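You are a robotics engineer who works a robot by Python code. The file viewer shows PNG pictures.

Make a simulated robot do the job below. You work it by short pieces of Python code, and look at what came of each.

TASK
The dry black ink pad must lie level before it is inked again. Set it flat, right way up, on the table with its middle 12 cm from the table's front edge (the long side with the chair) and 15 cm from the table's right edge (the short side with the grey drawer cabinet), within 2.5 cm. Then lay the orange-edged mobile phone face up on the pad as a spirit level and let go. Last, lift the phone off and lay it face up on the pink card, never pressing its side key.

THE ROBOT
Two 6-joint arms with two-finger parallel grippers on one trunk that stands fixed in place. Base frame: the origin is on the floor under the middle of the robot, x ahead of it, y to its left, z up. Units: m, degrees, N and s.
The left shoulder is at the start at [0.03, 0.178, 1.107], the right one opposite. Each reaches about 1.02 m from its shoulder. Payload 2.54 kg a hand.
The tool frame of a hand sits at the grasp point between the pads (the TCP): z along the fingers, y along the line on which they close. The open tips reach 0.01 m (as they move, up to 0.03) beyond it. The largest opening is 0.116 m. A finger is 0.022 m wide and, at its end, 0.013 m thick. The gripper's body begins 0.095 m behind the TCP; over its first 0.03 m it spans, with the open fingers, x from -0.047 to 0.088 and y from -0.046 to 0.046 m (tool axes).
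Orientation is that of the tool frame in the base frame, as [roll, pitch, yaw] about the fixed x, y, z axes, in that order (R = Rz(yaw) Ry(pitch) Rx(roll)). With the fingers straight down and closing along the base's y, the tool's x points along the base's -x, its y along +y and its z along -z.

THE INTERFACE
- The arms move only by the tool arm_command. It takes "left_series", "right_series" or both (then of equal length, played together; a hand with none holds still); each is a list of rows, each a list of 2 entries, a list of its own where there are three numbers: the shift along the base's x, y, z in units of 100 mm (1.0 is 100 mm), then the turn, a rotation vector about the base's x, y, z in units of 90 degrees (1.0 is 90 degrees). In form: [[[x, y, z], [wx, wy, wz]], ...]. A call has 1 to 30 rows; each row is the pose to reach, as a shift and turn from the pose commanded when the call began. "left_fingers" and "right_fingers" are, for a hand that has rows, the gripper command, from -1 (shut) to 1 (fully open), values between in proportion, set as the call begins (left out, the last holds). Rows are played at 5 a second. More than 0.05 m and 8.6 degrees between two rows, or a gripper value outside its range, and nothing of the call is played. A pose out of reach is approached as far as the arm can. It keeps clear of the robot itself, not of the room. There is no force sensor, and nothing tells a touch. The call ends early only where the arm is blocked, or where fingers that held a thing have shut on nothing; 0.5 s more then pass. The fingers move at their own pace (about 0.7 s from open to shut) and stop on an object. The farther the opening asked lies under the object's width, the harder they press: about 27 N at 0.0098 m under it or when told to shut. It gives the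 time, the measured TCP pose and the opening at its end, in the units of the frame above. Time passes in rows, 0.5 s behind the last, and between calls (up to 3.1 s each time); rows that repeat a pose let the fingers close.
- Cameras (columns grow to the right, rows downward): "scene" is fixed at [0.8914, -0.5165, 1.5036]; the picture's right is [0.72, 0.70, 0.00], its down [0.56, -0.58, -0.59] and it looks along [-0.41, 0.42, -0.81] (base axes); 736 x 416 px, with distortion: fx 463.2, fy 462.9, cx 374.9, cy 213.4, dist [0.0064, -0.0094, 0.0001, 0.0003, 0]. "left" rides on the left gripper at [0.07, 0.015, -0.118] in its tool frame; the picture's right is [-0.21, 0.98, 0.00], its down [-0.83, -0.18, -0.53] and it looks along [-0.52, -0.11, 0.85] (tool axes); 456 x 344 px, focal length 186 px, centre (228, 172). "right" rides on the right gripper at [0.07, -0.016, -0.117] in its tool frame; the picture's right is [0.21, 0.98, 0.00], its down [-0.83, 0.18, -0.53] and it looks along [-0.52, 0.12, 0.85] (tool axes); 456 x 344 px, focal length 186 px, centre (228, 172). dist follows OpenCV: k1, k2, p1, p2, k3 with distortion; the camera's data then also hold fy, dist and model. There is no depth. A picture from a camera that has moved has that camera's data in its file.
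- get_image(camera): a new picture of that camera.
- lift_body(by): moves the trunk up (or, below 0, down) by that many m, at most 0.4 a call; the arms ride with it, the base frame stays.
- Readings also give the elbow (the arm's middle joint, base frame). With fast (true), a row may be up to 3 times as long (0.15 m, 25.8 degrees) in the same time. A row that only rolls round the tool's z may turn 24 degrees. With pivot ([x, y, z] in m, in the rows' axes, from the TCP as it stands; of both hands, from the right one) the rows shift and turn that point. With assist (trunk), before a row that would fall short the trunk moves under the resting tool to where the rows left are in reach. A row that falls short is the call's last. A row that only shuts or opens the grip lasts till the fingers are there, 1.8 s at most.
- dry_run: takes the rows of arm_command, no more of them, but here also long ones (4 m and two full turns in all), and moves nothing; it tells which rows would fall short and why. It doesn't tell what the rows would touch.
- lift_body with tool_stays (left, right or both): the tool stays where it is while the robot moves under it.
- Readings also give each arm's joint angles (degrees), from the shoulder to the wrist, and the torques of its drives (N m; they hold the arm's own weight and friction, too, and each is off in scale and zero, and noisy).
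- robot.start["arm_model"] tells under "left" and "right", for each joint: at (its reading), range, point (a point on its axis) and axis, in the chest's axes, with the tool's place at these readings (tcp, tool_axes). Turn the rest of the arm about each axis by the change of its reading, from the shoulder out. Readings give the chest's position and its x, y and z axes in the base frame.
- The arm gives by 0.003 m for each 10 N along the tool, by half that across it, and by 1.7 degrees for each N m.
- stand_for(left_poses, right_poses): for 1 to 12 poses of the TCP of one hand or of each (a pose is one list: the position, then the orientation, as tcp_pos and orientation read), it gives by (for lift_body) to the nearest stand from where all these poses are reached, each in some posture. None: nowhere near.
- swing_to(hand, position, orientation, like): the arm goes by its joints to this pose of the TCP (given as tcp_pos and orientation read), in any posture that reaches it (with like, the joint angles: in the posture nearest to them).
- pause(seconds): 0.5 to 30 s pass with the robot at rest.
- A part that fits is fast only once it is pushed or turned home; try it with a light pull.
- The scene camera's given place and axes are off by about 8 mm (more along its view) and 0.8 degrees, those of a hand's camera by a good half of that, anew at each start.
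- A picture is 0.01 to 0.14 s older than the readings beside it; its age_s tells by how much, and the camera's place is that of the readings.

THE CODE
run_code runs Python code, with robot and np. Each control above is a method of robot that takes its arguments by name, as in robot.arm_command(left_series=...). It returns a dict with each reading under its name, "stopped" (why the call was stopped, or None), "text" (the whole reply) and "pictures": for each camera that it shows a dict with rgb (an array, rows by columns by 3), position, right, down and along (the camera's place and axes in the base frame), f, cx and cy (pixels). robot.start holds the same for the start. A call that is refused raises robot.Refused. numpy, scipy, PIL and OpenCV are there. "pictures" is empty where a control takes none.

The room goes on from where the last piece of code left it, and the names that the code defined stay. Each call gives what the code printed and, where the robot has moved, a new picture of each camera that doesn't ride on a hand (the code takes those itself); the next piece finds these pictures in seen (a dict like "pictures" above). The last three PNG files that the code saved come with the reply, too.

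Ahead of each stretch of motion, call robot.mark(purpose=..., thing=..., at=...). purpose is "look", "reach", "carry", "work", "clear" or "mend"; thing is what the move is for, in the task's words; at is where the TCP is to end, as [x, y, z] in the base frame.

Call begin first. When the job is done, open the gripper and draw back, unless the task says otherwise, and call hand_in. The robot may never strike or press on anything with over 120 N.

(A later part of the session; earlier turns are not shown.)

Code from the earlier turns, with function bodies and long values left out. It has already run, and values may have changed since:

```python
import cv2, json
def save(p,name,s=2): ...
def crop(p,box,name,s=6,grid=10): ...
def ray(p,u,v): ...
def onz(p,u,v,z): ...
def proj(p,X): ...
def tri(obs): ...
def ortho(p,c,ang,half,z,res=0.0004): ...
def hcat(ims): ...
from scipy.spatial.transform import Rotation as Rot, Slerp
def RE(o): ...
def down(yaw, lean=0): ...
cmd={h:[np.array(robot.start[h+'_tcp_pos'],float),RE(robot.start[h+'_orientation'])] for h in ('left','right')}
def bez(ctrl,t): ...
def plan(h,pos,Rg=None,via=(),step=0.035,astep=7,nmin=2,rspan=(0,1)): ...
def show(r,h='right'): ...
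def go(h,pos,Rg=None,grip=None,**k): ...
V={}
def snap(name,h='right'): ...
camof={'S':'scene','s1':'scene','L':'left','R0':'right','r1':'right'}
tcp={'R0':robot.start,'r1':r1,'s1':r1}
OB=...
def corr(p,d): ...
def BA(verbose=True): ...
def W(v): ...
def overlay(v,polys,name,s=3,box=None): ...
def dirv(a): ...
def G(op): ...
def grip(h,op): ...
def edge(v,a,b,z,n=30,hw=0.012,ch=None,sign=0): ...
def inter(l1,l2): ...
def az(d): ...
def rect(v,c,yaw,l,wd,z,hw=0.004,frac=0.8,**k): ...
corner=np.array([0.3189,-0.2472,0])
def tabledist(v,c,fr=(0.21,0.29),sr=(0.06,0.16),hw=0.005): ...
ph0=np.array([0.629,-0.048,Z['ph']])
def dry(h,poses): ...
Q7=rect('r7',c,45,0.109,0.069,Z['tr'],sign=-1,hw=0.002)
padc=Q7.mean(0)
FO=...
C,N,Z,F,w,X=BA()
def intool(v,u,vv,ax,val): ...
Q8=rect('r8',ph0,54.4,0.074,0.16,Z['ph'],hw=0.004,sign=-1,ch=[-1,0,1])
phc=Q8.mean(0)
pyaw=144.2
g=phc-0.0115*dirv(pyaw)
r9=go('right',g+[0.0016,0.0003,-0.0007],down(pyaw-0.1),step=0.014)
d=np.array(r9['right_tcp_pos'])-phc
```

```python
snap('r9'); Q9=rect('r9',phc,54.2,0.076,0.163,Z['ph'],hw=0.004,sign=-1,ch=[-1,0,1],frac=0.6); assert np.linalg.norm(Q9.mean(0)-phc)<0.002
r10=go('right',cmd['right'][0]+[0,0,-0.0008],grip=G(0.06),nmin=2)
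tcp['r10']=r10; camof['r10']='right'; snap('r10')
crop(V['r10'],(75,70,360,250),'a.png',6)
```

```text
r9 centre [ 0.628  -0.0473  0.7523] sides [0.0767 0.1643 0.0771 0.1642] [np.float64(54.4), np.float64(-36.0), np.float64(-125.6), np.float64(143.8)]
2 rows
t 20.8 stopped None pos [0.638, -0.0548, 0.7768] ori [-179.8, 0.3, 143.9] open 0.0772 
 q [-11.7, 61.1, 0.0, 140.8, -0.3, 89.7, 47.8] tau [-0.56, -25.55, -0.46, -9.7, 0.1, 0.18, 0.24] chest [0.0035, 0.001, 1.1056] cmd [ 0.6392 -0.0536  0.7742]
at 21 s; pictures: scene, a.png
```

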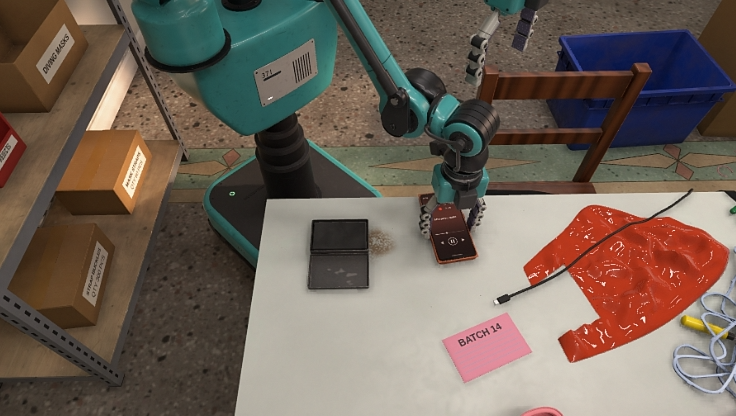

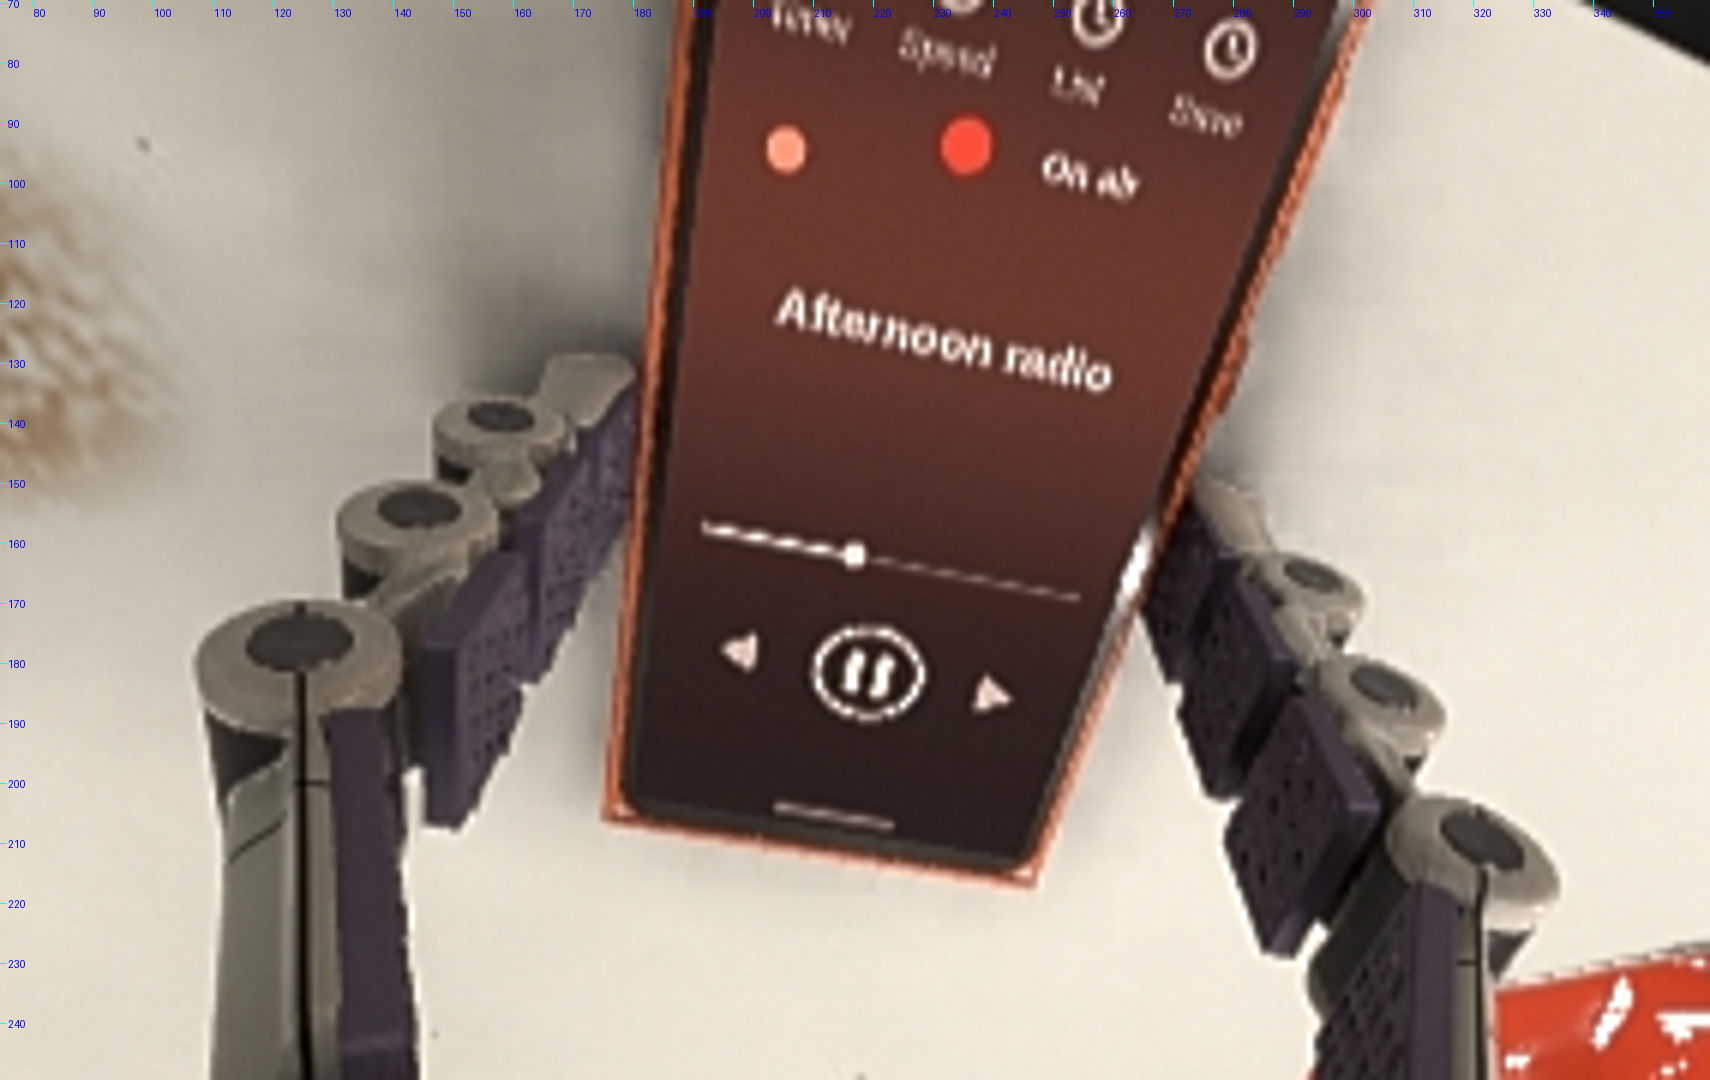

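```python
print('felt',tri([(W('r2'),219.8,215.5),(W('r3'),168.4,162.8)]),tri([(W('r2'),295.3,238),(W('r3'),272.3,181)]))
print('rim',tri([(W('r2'),215.6,219),(W('r3'),161.7,166.5)]),tri([(W('r2'),296.7,242.5),(W('r3'),276.7,187.3)]))
print([intool('r10',*a,0,0.012) for a in [(124.5,176),(321.5,209.5),(144.5,154.2),(305,184),(157.7,138.8),(293,165.6)]])
Qp=rect('s8',padc,45,0.109,0.069,Z['tr'],sign=-1,hw=0.003)
def track(v0,v1,pts,hw=9,sw=14):
    a=cv2.cvtColor(V[v0]['rgb'],cv2.COLOR_RGB2GRAY); b=cv2.cvtColor(V[v1]['rgb'],cv2.COLOR_RGB2GRAY); out=[]
    for u,v in pts:
        m=cv2.matchTemplate(b[v-hw-sw:v+hw+sw+1,u-hw-sw:u+hw+sw+1],a[v-hw:v+hw+1,u-hw:u+hw+1],cv2.TM_CCOEFF_NORMED)
        j,i=np.unravel_index(m.argmax(),m.shape); di=dj=0
        if 0<i<2*sw and 0<j<2*sw:
            di=0.5*(m[j,i-1]-m[j,i+1])/(m[j,i-1]-2*m[j,i]+m[j,i+1]); dj=0.5*(m[j-1,i]-m[j+1,i])/(m[j-1,i]-2*m[j,i]+m[j+1,i])
        out.append([i-sw+di,j-sw+dj,m.max()])
    return np.array(out)
tp=[(211,32),(286,53),(212,61),(279,78),(235,94),(231,127),(217,162),(219,181)]
off=np.array(r10['right_tcp_pos'])-phc; off[2]=0
dR=Rot.from_euler('z',45-pyaw,degrees=True)
pl=padc+dR.apply(off); pl[2]=0.7765+(Z['tr']-Z['tab']); print(pl)
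robot.mark(purpose='carry',thing='orange-edged mobile phone',at=pl.tolist())
r11=go('right',cmd['right'][0]+[0,-0.003,0.027],step=0.012)
tcp['r11']=r11; camof['r11']='right'; snap('r11'); print(track('r10','r11',tp))
save(V['r11'],'a.png',3)
```

```text
felt (array([ 0.6683, -0.3041,  0.7545]), [[-0.7, 0.8], [0.7, -1.0]]) (array([ 0.7516, -0.2467,  0.7523]), [[-0.2, 0.2], [0.2, -0.3]])
rim (array([ 0.6656, -0.3076,  0.7603]), [[-0.7, 0.9], [0.8, -1.1]]) (array([ 0.7618, -0.2483,  0.7514]), [[-0.1, 0.1], [0.1, -0.1]])
[array([ 0.012 , -0.0527, -0.0418]), array([ 0.012 ,  0.0537, -0.0415]), array([ 0.012 , -0.052 , -0.0176]), array([ 0.012 ,  0.0529, -0.0172]), array([ 0.012 , -0.0519,  0.007 ]), array([0.012 , 0.0521, 0.0071])]
s8 centre [ 0.4971 -0.2111  0.7585] sides [0.1086 0.0704 0.1078 0.0689] [np.float64(45.0), np.float64(-45.4), np.float64(-135.8), np.float64(135.3)]
[ 0.4901 -0.2211  0.7916]
4 rows
t 22.2 stopped None pos [0.6374, -0.058, 0.8033] ori [-179.9, 0.3, 144.0] open 0.0772 
 q [-11.4, 57.7, 0.0, 138.4, -0.3, 89.7, 47.4] tau [-0.12, -27.1, -0.35, -10.94, 0.01, -0.17, 0.27] chest [0.0037, 0.0009, 1.1056] cmd [ 0.6392 -0.0566  0.8012]
[[-0.0065 -0.0034  0.9996]
 [ 0.0167  0.0191  0.9998]
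 [-0.0043 -0.0076  0.9997]
 [-0.0007 -0.0139  0.9997]
 [-0.0101 -0.0032  0.9978]
 [ 0.0011  0.0013  0.9993]
 [ 0.0061  0.0014  0.9995]
 [-0.0133 -0.0058  0.9993]]
at 22 s; pictures: scene, a.png
```

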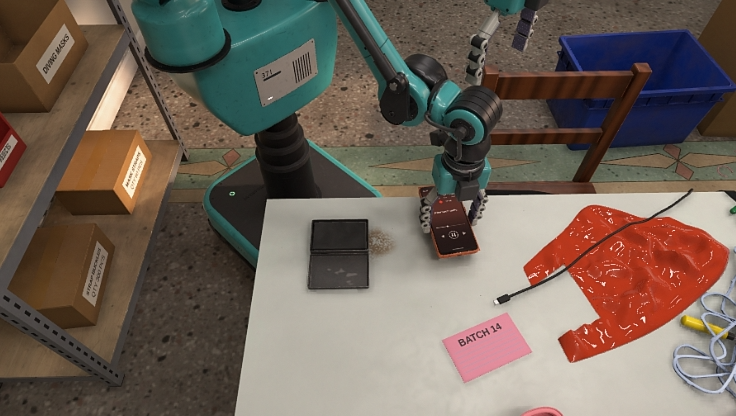

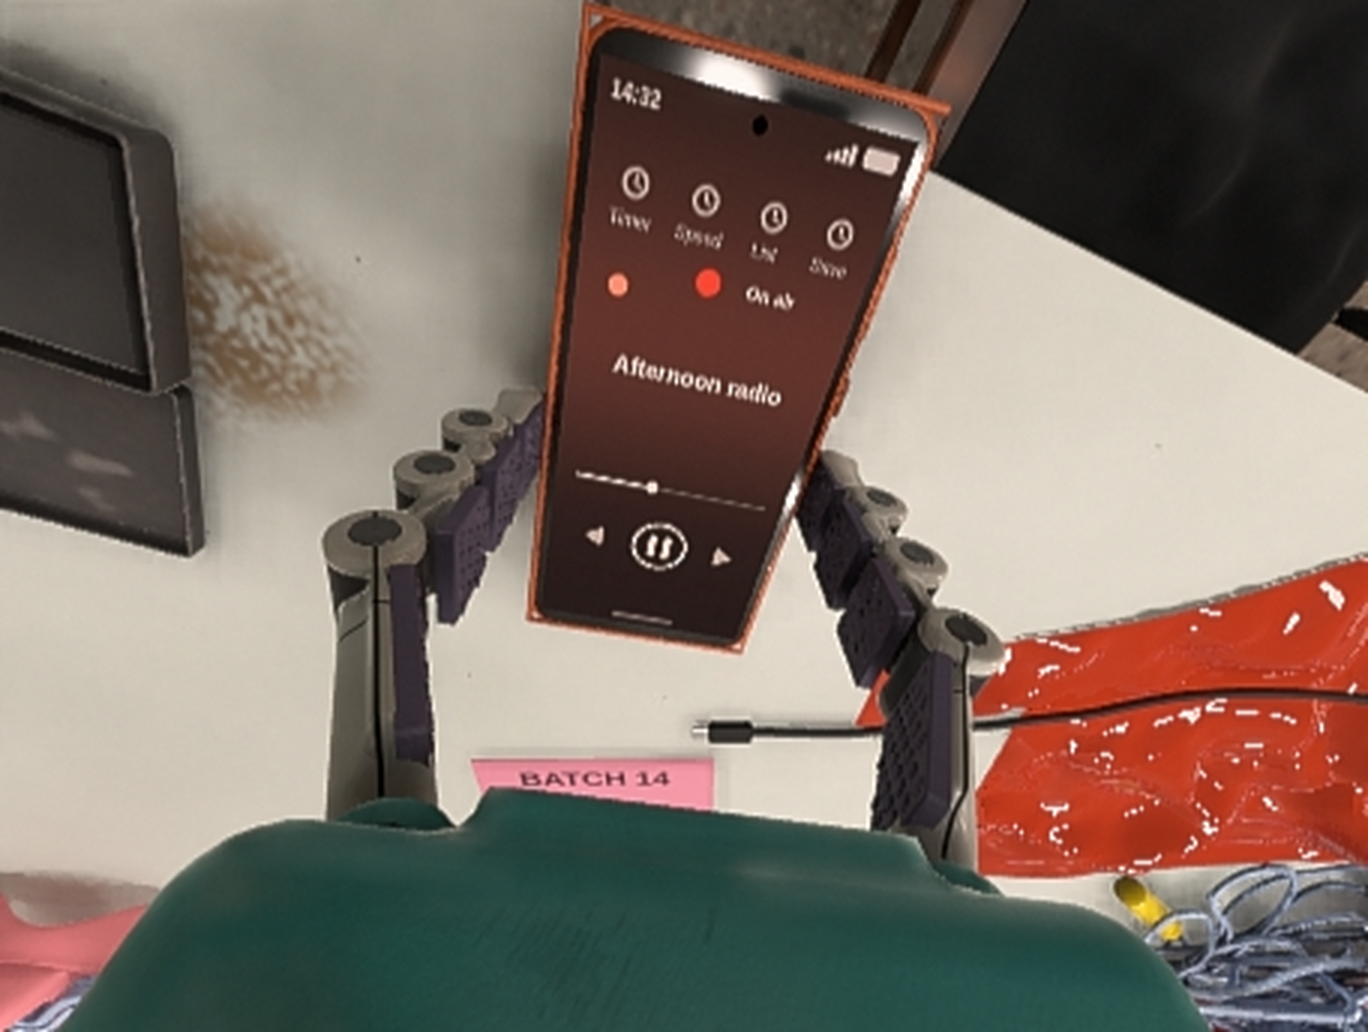

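```python
padc=(Q7.mean(0)+Qp.mean(0))/2
pl=padc+dR.apply(off); pl[2]=0.7765+(Z['tr']-Z['tab'])
robot.mark(purpose='carry',thing='orange-edged mobile phone',at=pl.tolist())
p0=cmd['right'][0]
r12=go('right',pl+[0,0,0.011],dR*cmd['right'][1],via=[p0+[-0.015,-0.04,0.022],pl+[0.005,0.005,0.04]],step=0.025,astep=7.5,rspan=(0,0.97))
tcp['r12']=r12; camof['r12']='right'; snap('r12'); print(track('r10','r12',tp))
save(V['r12'],'a.png',3)
snap('s12','scene'); camof['s12']='scene'; crop(V['s12'],(270,170,420,300),'b.png',7)
snap('l12','left'); camof['l12']='left'; crop(V['l12'],(0,30,160,160),'c.png',7)
```

```text
20 rows
t 27.3 stopped None pos [0.487, -0.2197, 0.804] ori [-180.0, -0.1, 44.8] open 0.0772 
 q [5.2, 44.4, 0.0, 160.6, 0.0, 89.9, 129.9] tau [-0.73, -19.74, -0.29, -6.52, 0.07, -0.19, 0.33] chest [0.003, -0.0011, 1.1052] cmd [ 0.489  -0.2203  0.8026]
[[-0.0063 -0.0101  0.9992]
 [ 0.0169 -0.0178  0.9974]
 [-0.0032 -0.0225  0.9995]
 [-0.0023 -0.0277  0.9995]
 [-0.0048 -0.0221  0.9981]
 [ 0.0019 -0.0109  0.9994]
 [ 0.0163 -0.0036  0.9994]
 [-0.0122 -0.0111  0.9993]]
at 27 s; pictures: scene, a.png, b.png, c.png
```

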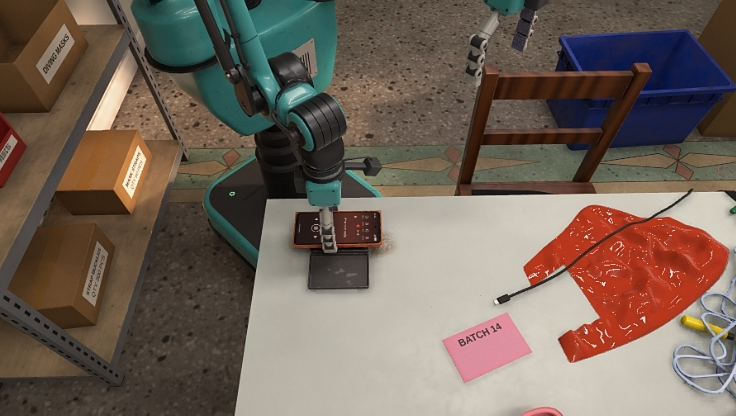

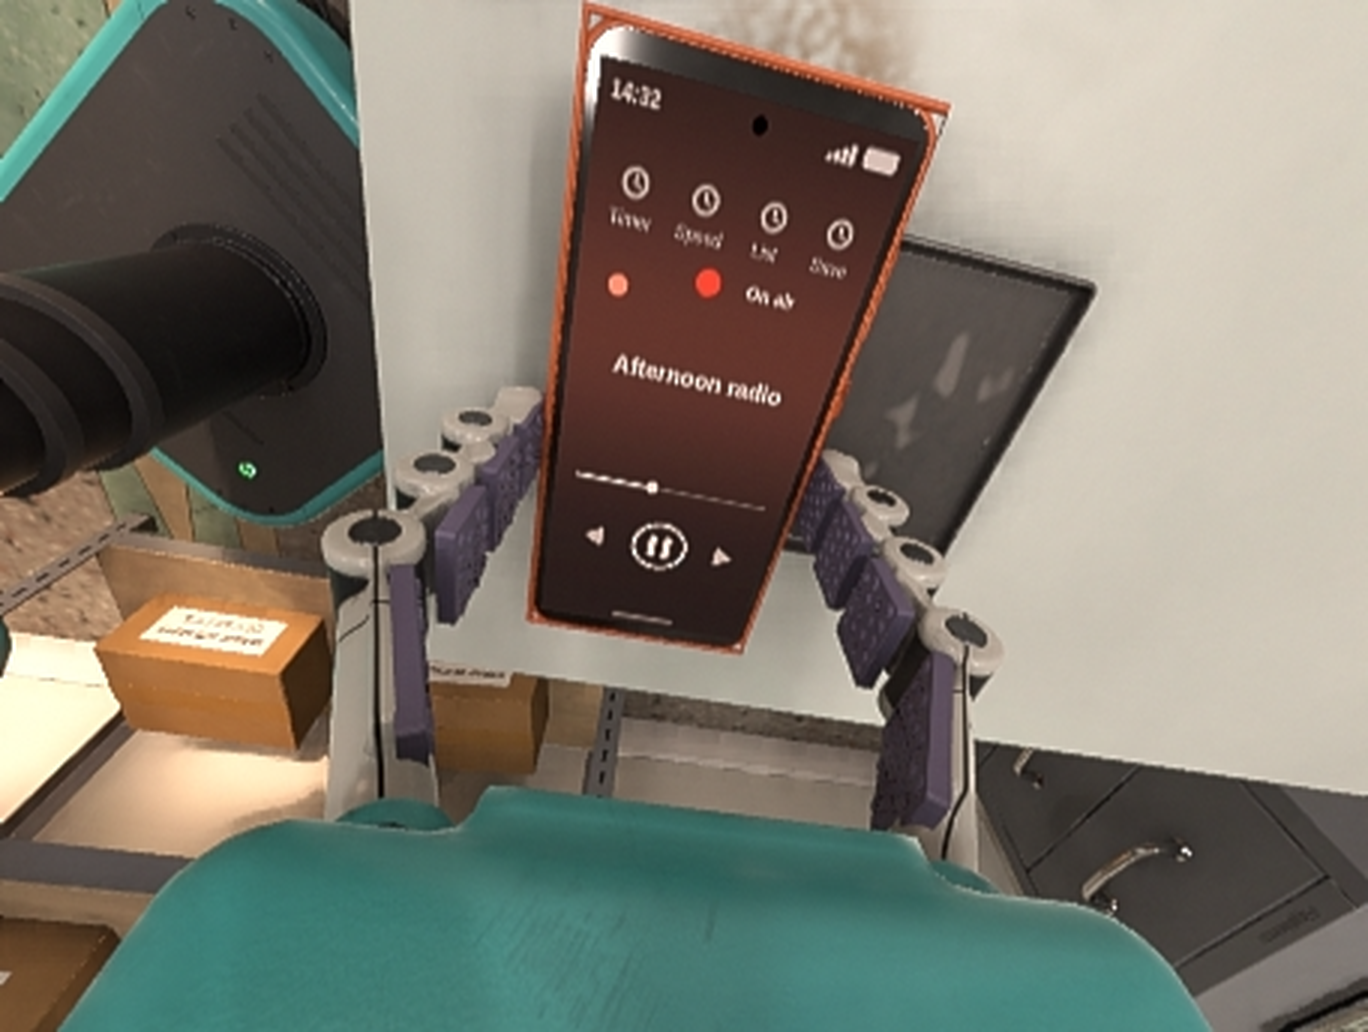

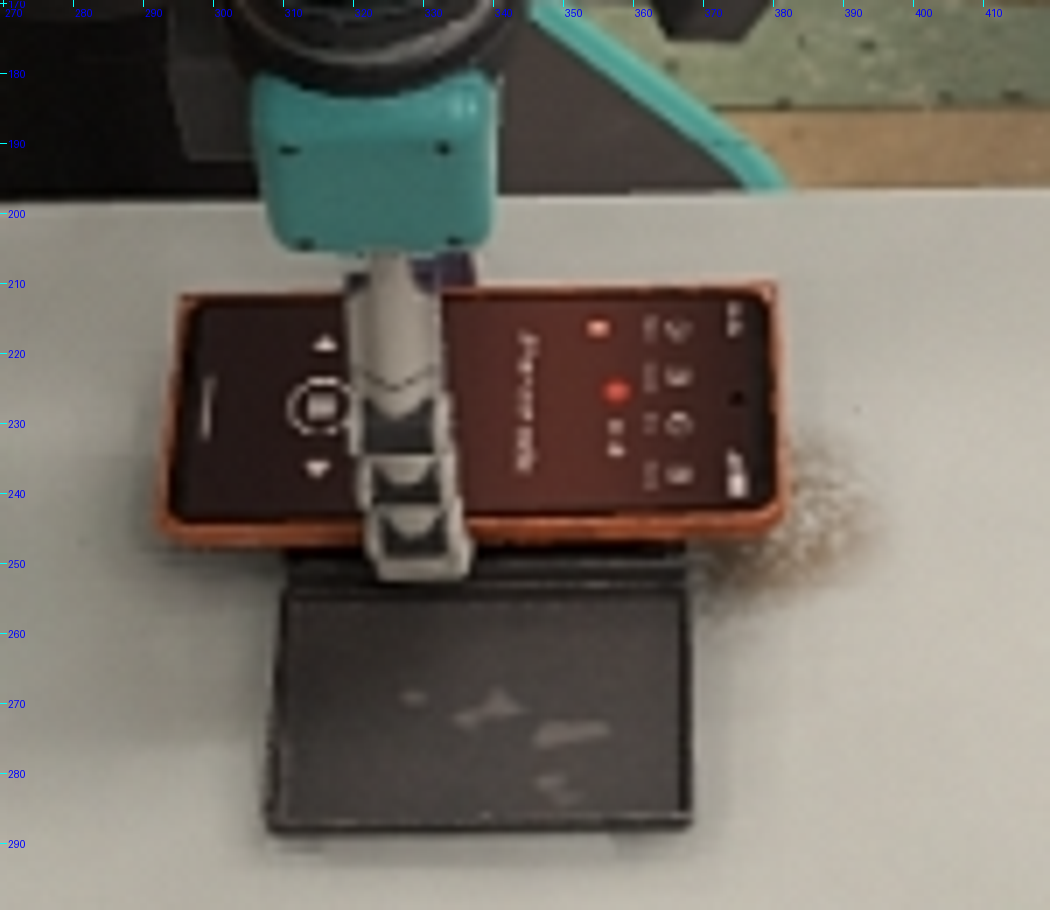

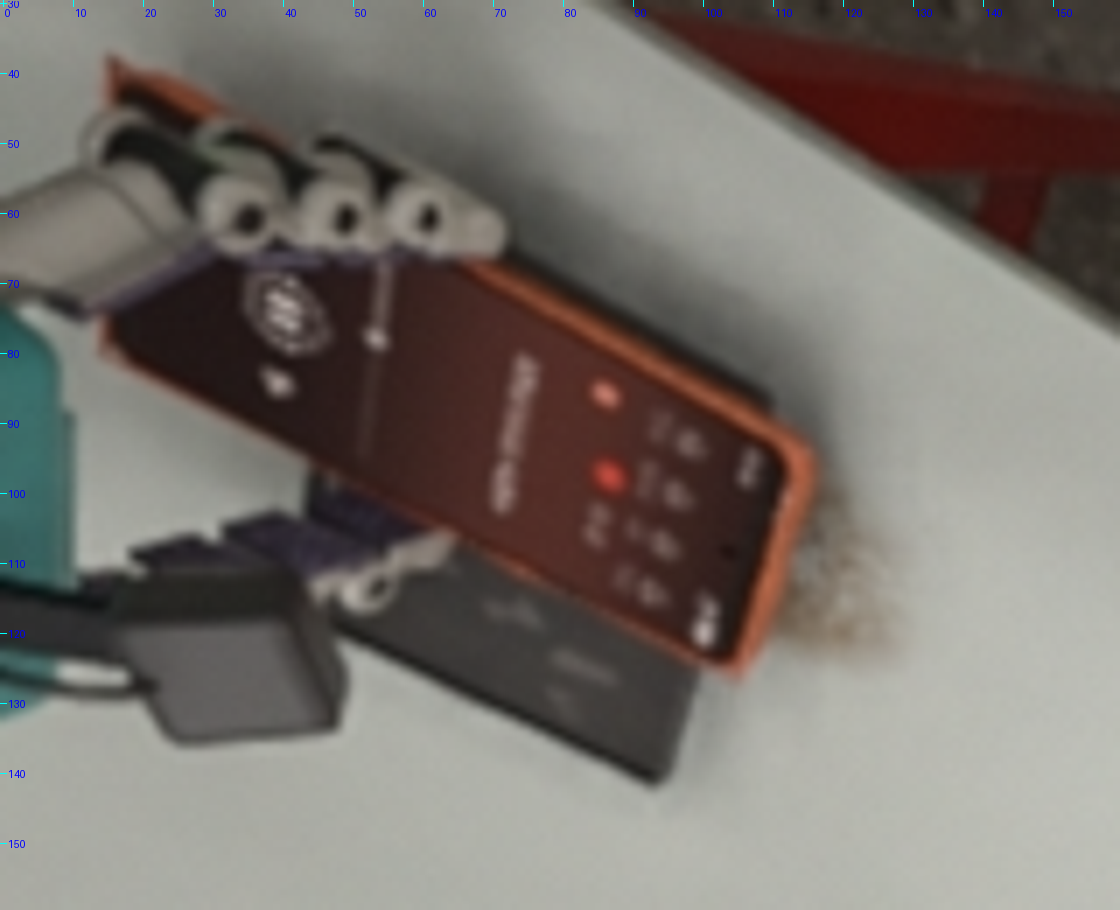

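```python
t=cmd['right'][0]+[0.001,0,0]; t[2]=0.7896
r13=go('right',t,step=0.006)
snap('r13'); print(track('r10','r13',tp)[:,:2].T)
robot.mark(purpose='clear',thing='orange-edged mobile phone',at=t.tolist())
r14=grip('right',0.098)
tcp['r14']=r14; camof['r14']='right'; snap('r14'); print(track('r10','r14',tp)[:,:2].T)
save(V['r14'],'a.png',3)
```

```text
3 rows
t 28.2 stopped None pos [0.4873, -0.2193, 0.7931] ori [-180.0, 0.0, 44.9] open 0.0772 
 q [5.2, 46.4, 0.0, 162.0, 0.0, 89.9, 130.0] tau [-0.53, -19.03, -0.49, -5.84, -0.1, -0.06, 0.34] chest [0.0029, -0.001, 1.1053] cmd [ 0.49   -0.2203  0.7896]
[[ 0.0119 -0.0309  0.014  -0.0299 -0.0035  0.0023  0.0122 -0.0114]
 [-0.0074 -0.0857 -0.0625 -0.1016 -0.075  -0.0607 -0.0011  0.0246]]
t 29.5 stopped None pos [0.4886, -0.2197, 0.7908] ori [-179.9, 0.0, 44.8] open 0.0979 
 q [5.2, 46.7, 0.0, 162.1, 0.0, 90.0, 129.9] tau [-0.37, -20.32, -0.58, -6.45, 0.03, -0.15, 0.28] chest [0.0028, -0.0011, 1.1052] cmd [ 0.49   -0.2203  0.7896]
[[-0.9401 -0.0393 -0.8946 -0.033  -0.44   -9.9885 -0.8161 -0.6141]
 [-1.0895 -0.9688 -0.8293 -0.6979 -0.4466 -2.1304  0.161   0.488 ]]
at 29 s; pictures: scene, a.png
```

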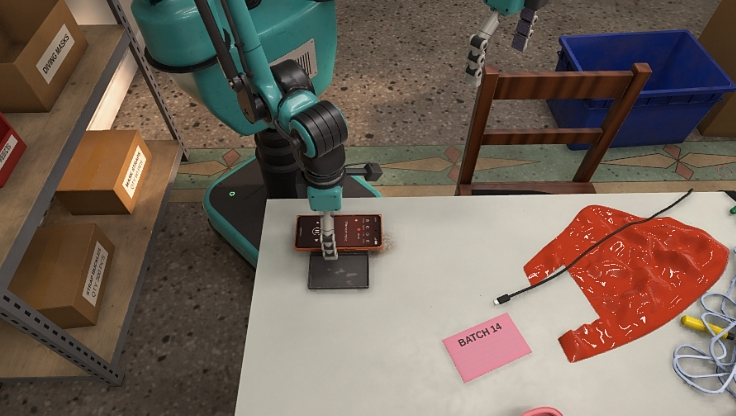

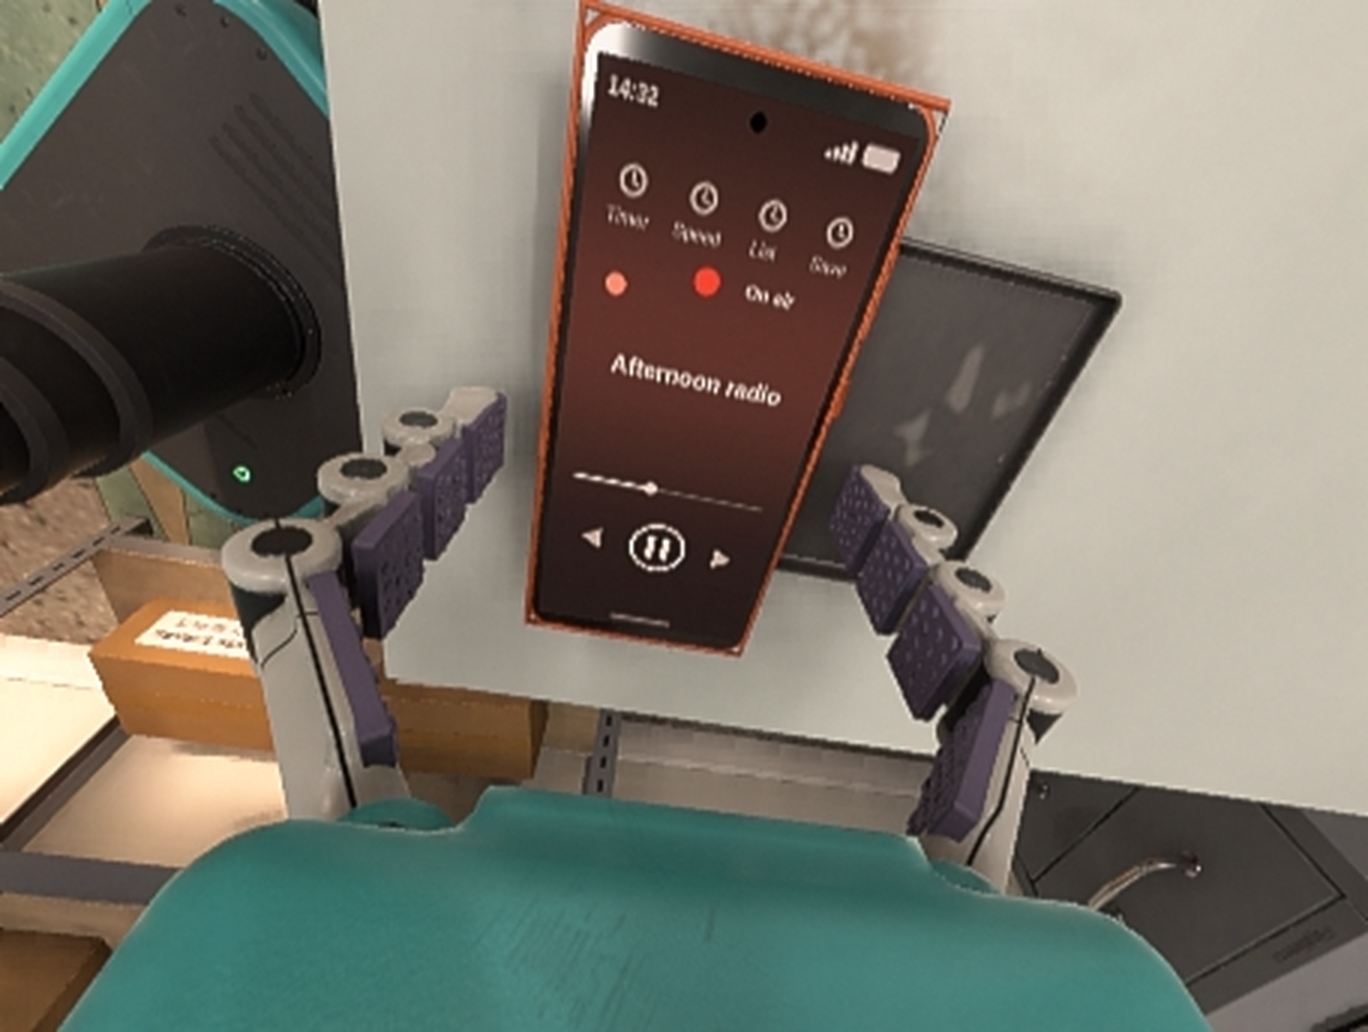

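```python
snap('s14','scene'); camof['s14']='scene'
cardc=np.mean([X[k] for k in ['cardTL','cardTR','cardBL','cardBR']],0); print(cardc)
def foot(c,yw,l=0.163,wd=0.077): 
    a,b=dirv(yw)*l/2,dirv(yw-90)*wd/2; return np.array([c-a-b,c+a-b,c+a+b,c-a+b])
overlay('s14',[foot(cardc,50),foot(cardc-0.011*dirv(50),50,0.03,0.125)],'a.png',6,(400,270,610,416))
def wrist_ok(t,R_,dz):
    wv=t-R_.apply([0,0,0.245]); sh=np.array([0.031,-0.178,1.107+dz]); r=np.linalg.norm((wv-sh)[:2])-0.1; z=wv[2]-sh[2]; d=np.hypot(r,z)
    if d>0.679: return d,None
    a=np.degrees(np.arctan2(r,z)-np.arccos((0.3535**2+d*d-0.326**2)/(2*0.3535*d)))
    f=np.degrees(np.arctan2(r-0.3535*np.sin(np.radians(a)),z-0.3535*np.cos(np.radians(a)))); return round(d,3),round(a,1),round(f,1),round(f-a,1)
for dz in [-0.06,-0.08]:
  for yw,ln in [(45,15),(45,18),(45,20),(50,20),(55,20),(50,22),(55,25)]:
    t=cardc-0.011*dirv(yw); t[2]=0.748; R_=down(yw,ln); t=t-R_.apply([-0.004,0,0.028])
    s=padc-0.011*dirv(45); s[2]=0.763; Rs=down(45,ln); s=s-Rs.apply([-0.004,0,0.028])
    print(dz,yw,ln,[float(x) for x in wrist_ok(s,Rs,dz)],[float(x) for x in wrist_ok(t,R_,dz)])
    u=np.array([0,0,-dz]); dry('right',[(s+u+[0,0,0.03],Rs),(s+u,Rs),(t+u+[0,0,0.03],R_),(t+u,R_)])
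```

```text
[ 0.8261 -0.1896  0.7434]
-0.06 45 15 [0.322, 36.0, 159.5, 123.6] [0.644, 75.2, 112.5, 37.2]
every row is in reach
-0.06 45 18 [0.315, 36.2, 161.1, 124.9] [0.635, 73.6, 115.1, 41.5]
every row is in reach
-0.06 45 20 [0.311, 36.5, 162.2, 125.7] [0.63, 72.7, 116.7, 44.0]
every row is in reach
-0.06 50 20 [0.311, 36.5, 162.2, 125.7] [0.637, 74.2, 114.9, 40.7]
every row is in reach
-0.06 55 20 [0.311, 36.5, 162.2, 125.7] [0.645, 76.0, 112.9, 36.9]
every row is in reach
-0.06 50 22 [0.307, 36.8, 163.4, 126.5] [0.632, 73.5, 116.4, 42.9]
every row is in reach
-0.06 55 25 [0.301, 37.6, 165.2, 127.6] [0.635, 74.6, 116.2, 41.6]
every row is in reach
-0.08 45 15 [0.322, 32.4, 156.0, 123.7] [0.643, 73.2, 110.9, 37.6]
every row is in reach
-0.08 45 18 [0.314, 32.5, 157.6, 125.1] [0.635, 71.6, 113.5, 41.9]
every row is in reach
-0.08 45 20 [0.31, 32.7, 158.6, 125.9] [0.629, 70.6, 115.1, 44.5]
every row is in reach
-0.08 50 20 [0.31, 32.7, 158.6, 125.9] [0.636, 72.2, 113.4, 41.2]
every row is in reach
-0.08 55 20 [0.31, 32.7, 158.6, 125.9] [0.644, 74.0, 111.4, 37.4]
every row is in reach
-0.08 50 22 [0.305, 33.0, 159.8, 126.8] [0.631, 71.4, 114.8, 43.4]
every row is in reach
-0.08 55 25 [0.299, 33.6, 161.5, 127.9] [0.634, 72.5, 114.7, 42.2]
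every row is in reach
at 29 s; pictures: scene, a.png
```

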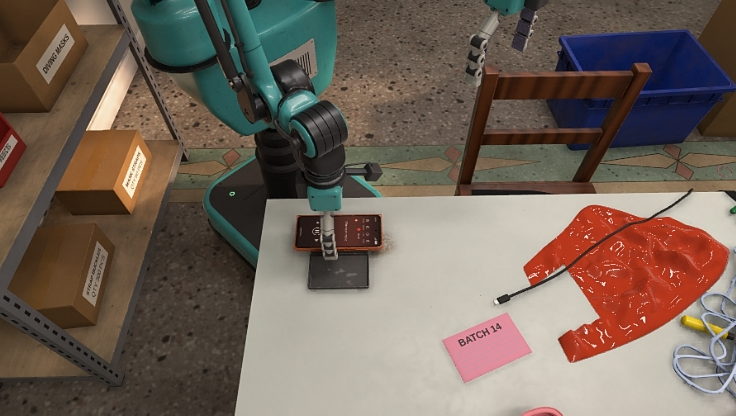

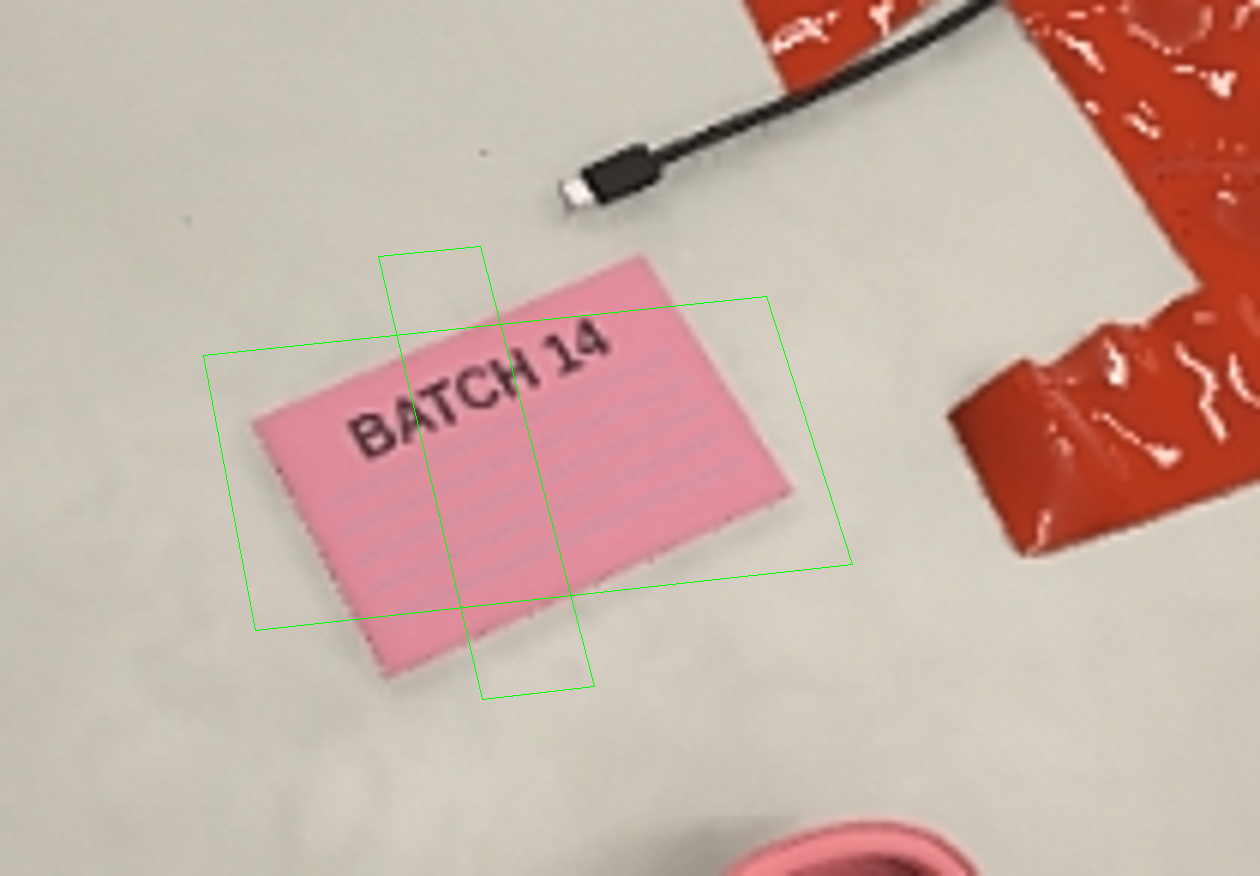

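```python
zp=Z['tr']+Z['ph']-Z['tab']
Q14=rect('r14',padc,45,0.076,0.163,zp,hw=0.004,sign=-1,ch=[-1,0,1],frac=0.5)
Rs=down(45,20); TIP=np.array([-0.011,0,0.0302])
def graspfor(c,yw):
    R_=down(yw,20); k=c-0.0158*dirv(yw); k[2]=Z['tr']+0.0016; return k-R_.apply(TIP),R_
gs,Rs=graspfor(Q14.mean(0),45); print(gs)
t=gs+[0,0,0.088]
rows,_,_=plan('right',t,Rs,step=0.025,astep=6,rspan=(0.12,1)); d=robot.dry_run(right_series=rows)['text']; print(d); assert 'every row' in d
robot.mark(purpose='clear',thing='orange-edged mobile phone',at=t.tolist())
r15=go('right',t,Rs,step=0.025,astep=6,rspan=(0.12,1))
tcp['r15']=r15; camof['r15']='right'; snap('r15'); save(V['r15'],'a.png',3)
snap('s15','scene'); camof['s15']='scene'; crop(V['s15'],(270,170,420,300),'b.png',7)
print(r15['text'])
```

```text
r14 centre [ 0.4987 -0.2123  0.7674] sides [0.0771 0.1625 0.073  0.1676] [np.float64(40.1), np.float64(-45.0), np.float64(-136.2), np.float64(136.3)]
[ 0.4875 -0.2235  0.7922]
every row is in reach
6 rows
t 31.2 stopped None pos [0.4868, -0.2246, 0.8813] ori [-180.0, -19.8, 45.1] open 0.0979 
 q [14.7, 29.7, 0.0, 156.0, 17.3, 80.0, 118.7] tau [0.12, -16.51, -0.52, -7.34, 0.62, -0.59, 0.23] chest [0.0027, -0.0007, 1.1051] cmd [ 0.4875 -0.2235  0.8802]
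time_s: 31.2
left_tcp_pos: [0.5849, 0.0793, 1.0449]
left_orientation: [179.9, -0.1, -180.0]
left_opening: 0.1161
left_joint angles: [-10.1, 27.0, 0.0, 113.2, 0.0, 90.0, 10.1]
left_joint torques: [-0.28, -19.06, -2.38, -10.06, -0.02, -0.29, 0.03]
left_elbow: [0.1874, 0.1512, 1.4226]
right_tcp_pos: [0.4868, -0.2246, 0.8813]
right_orientation: [-180.0, -19.8, 45.1]
right_opening: 0.0979
right_joint angles: [14.7, 29.7, 0.0, 156.0, 17.3, 80.0, 118.7]
right_joint torques: [0.12, -16.51, -0.52, -7.34, 0.62, -0.59, 0.23]
right_elbow: [0.2002, -0.2227, 1.4157]
right joints allow a turn about the tool's z of: [50.0, -290.0]
trunk travel left (down, up): [-0.154, 0.386]
chest position: [0.0027, -0.0007, 1.1051]
chest axes: [[1.0, 0.0, -0.0028], [0.0, 1.0, 0.0006], [0.0028, -0.0006, 1.0]]
at 31 s; pictures: scene, a.png, b.png
```

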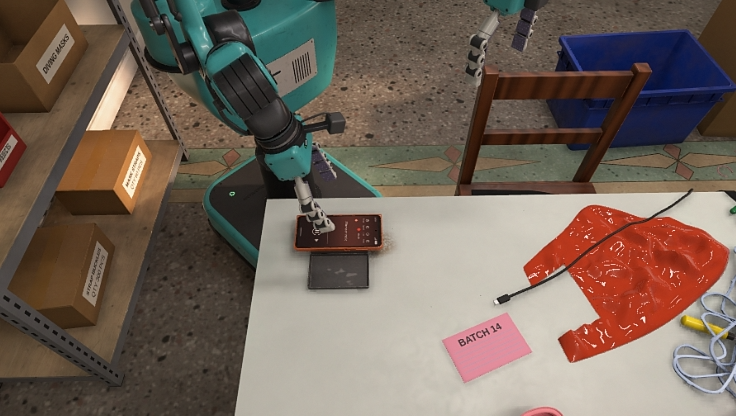

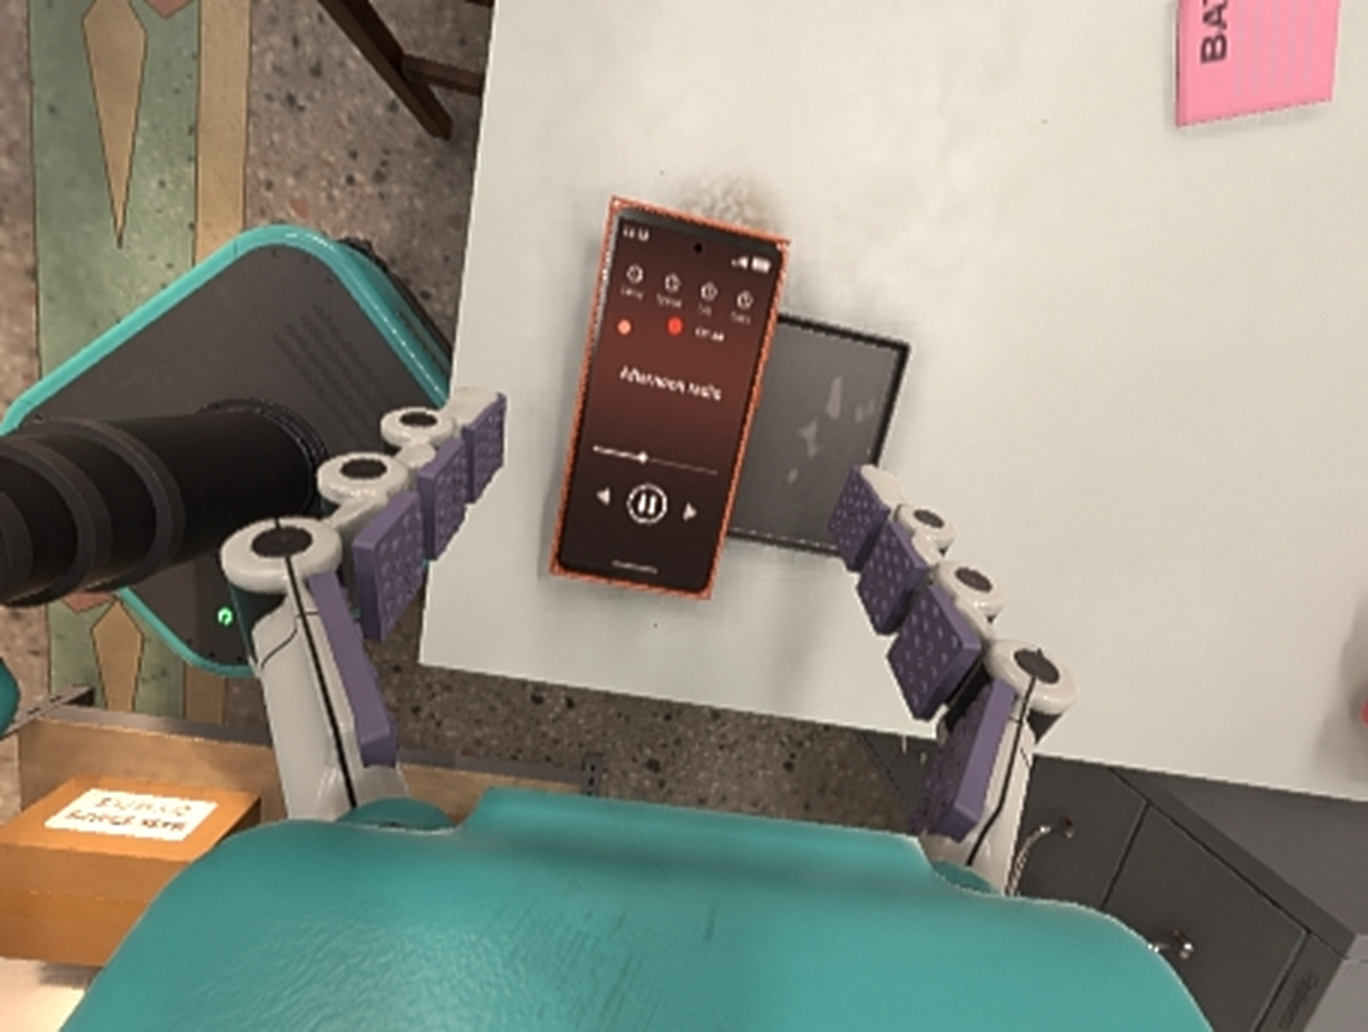

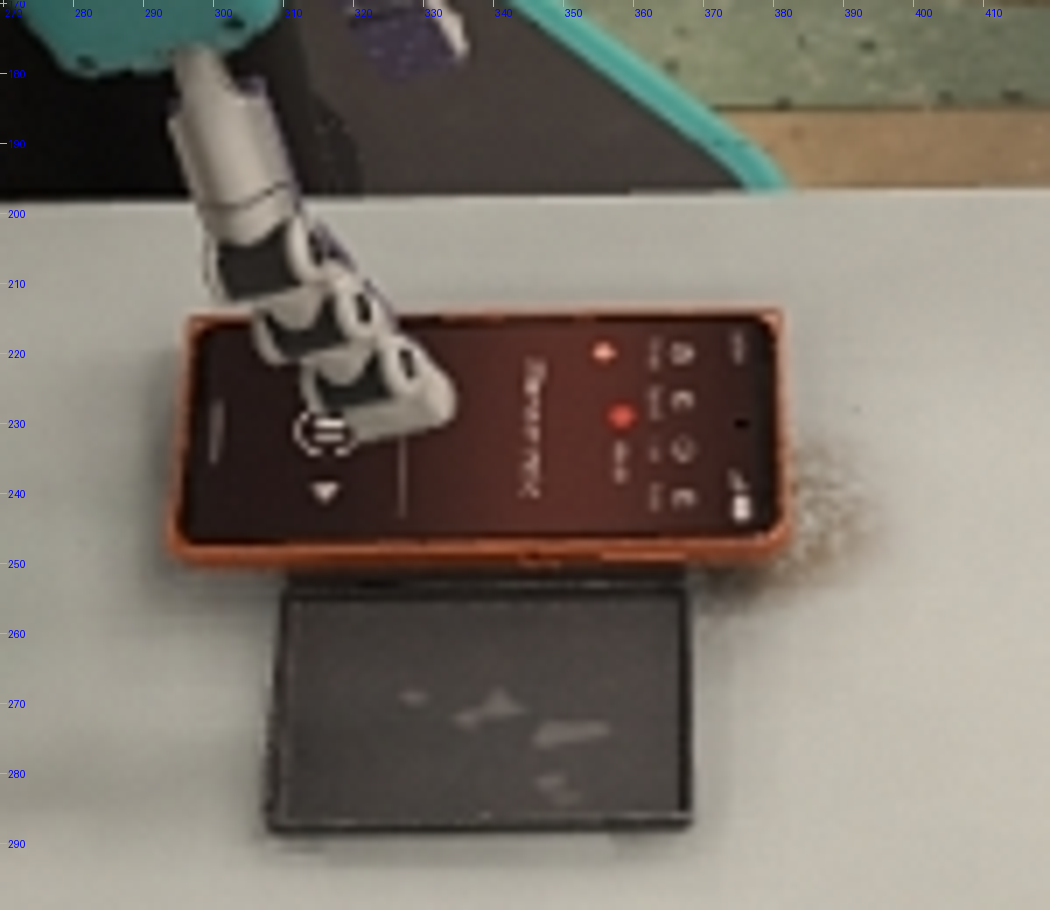

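```python
snap('r15')
Q15=rect('r15',padc,45,0.076,0.163,zp,hw=0.004,sign=-1,ch=[-1,0,1],frac=0.8)
tabledist('r15',padc,fr=(0.16,0.3),sr=(0.01,0.2))
for v,uv in [('r15',(303.2,114)),('s15',(368.5,287))]:
    d=onz(W(v),*uv,Z['lid'])-corner; print(v,'lid corner',d@dirv(45),d@dirv(-45))
d=onz(W('r15'),139.3,220.7,Z['tab'])-corner; print('corner',d@dirv(45),d@dirv(-45))
robot.mark(purpose='work',thing='orange-edged mobile phone as a spirit level',at=cmd['right'][0].tolist())
robot.pause(seconds=1.5)
robot.mark(purpose='reach',thing='orange-edged mobile phone',at=gs.tolist())
r16=robot.lift_body(by=-0.07)
for h in cmd: cmd[h][0]=cmd[h][0]+[0,0,-0.07]
show(r16); show(r16,'left')
tcp['r16']=r16; camof['r16']='right'; snap('r16'); overlay('r16',[Q15],'a.png',3)
Q16=rect('r16',padc,45,0.076,0.163,zp,hw=0.004,sign=-1,ch=[-1,0,1],frac=0.8)
```

```text
r15 centre [ 0.4985 -0.2127  0.7674] sides [0.0747 0.1647 0.0782 0.1678] [np.float64(42.6), np.float64(-43.8), np.float64(-135.0), np.float64(134.9)]
r15 tray middle from front 0.1038 (with lid 0.1403), from right 0.1506 45.06593559017425 -44.88493245346268
r15 lid corner 0.20855548352756967 0.20734593918742997
s15 lid corner 0.20595657181856739 0.20961897372432917
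corner 0.0011358770409589537 -0.0011684455636818568
t 34.1 stopped None pos [0.4858, -0.2229, 0.814] ori [-180.0, -19.8, 45.0] open 0.0979 
 q [14.7, 29.5, 0.0, 155.7, 17.3, 80.0, 118.7] tau [-0.68, -15.98, -0.37, -7.46, 0.51, -0.55, 0.31] chest [0.0027, -0.0004, 1.0343] cmd [ 0.4875 -0.2235  0.8102]
t 34.1 stopped None pos [0.5847, 0.0794, 0.9769] ori [179.9, -0.1, -180.0] open 0.1161 
 q [-10.1, 26.9, 0.0, 113.0, 0.0, 90.0, 10.1] tau [-0.13, -18.04, -2.38, -9.85, 0.02, -0.26, -0.02] chest [0.0027, -0.0004, 1.0343] cmd [0.585  0.0798 0.9749]
r16 centre [ 0.498  -0.2114  0.7674] sides [0.0776 0.1598 0.075  0.1605] [np.float64(44.5), np.float64(-45.9), np.float64(-135.0), np.float64(135.0)]
at 34 s; pictures: scene, a.png
```

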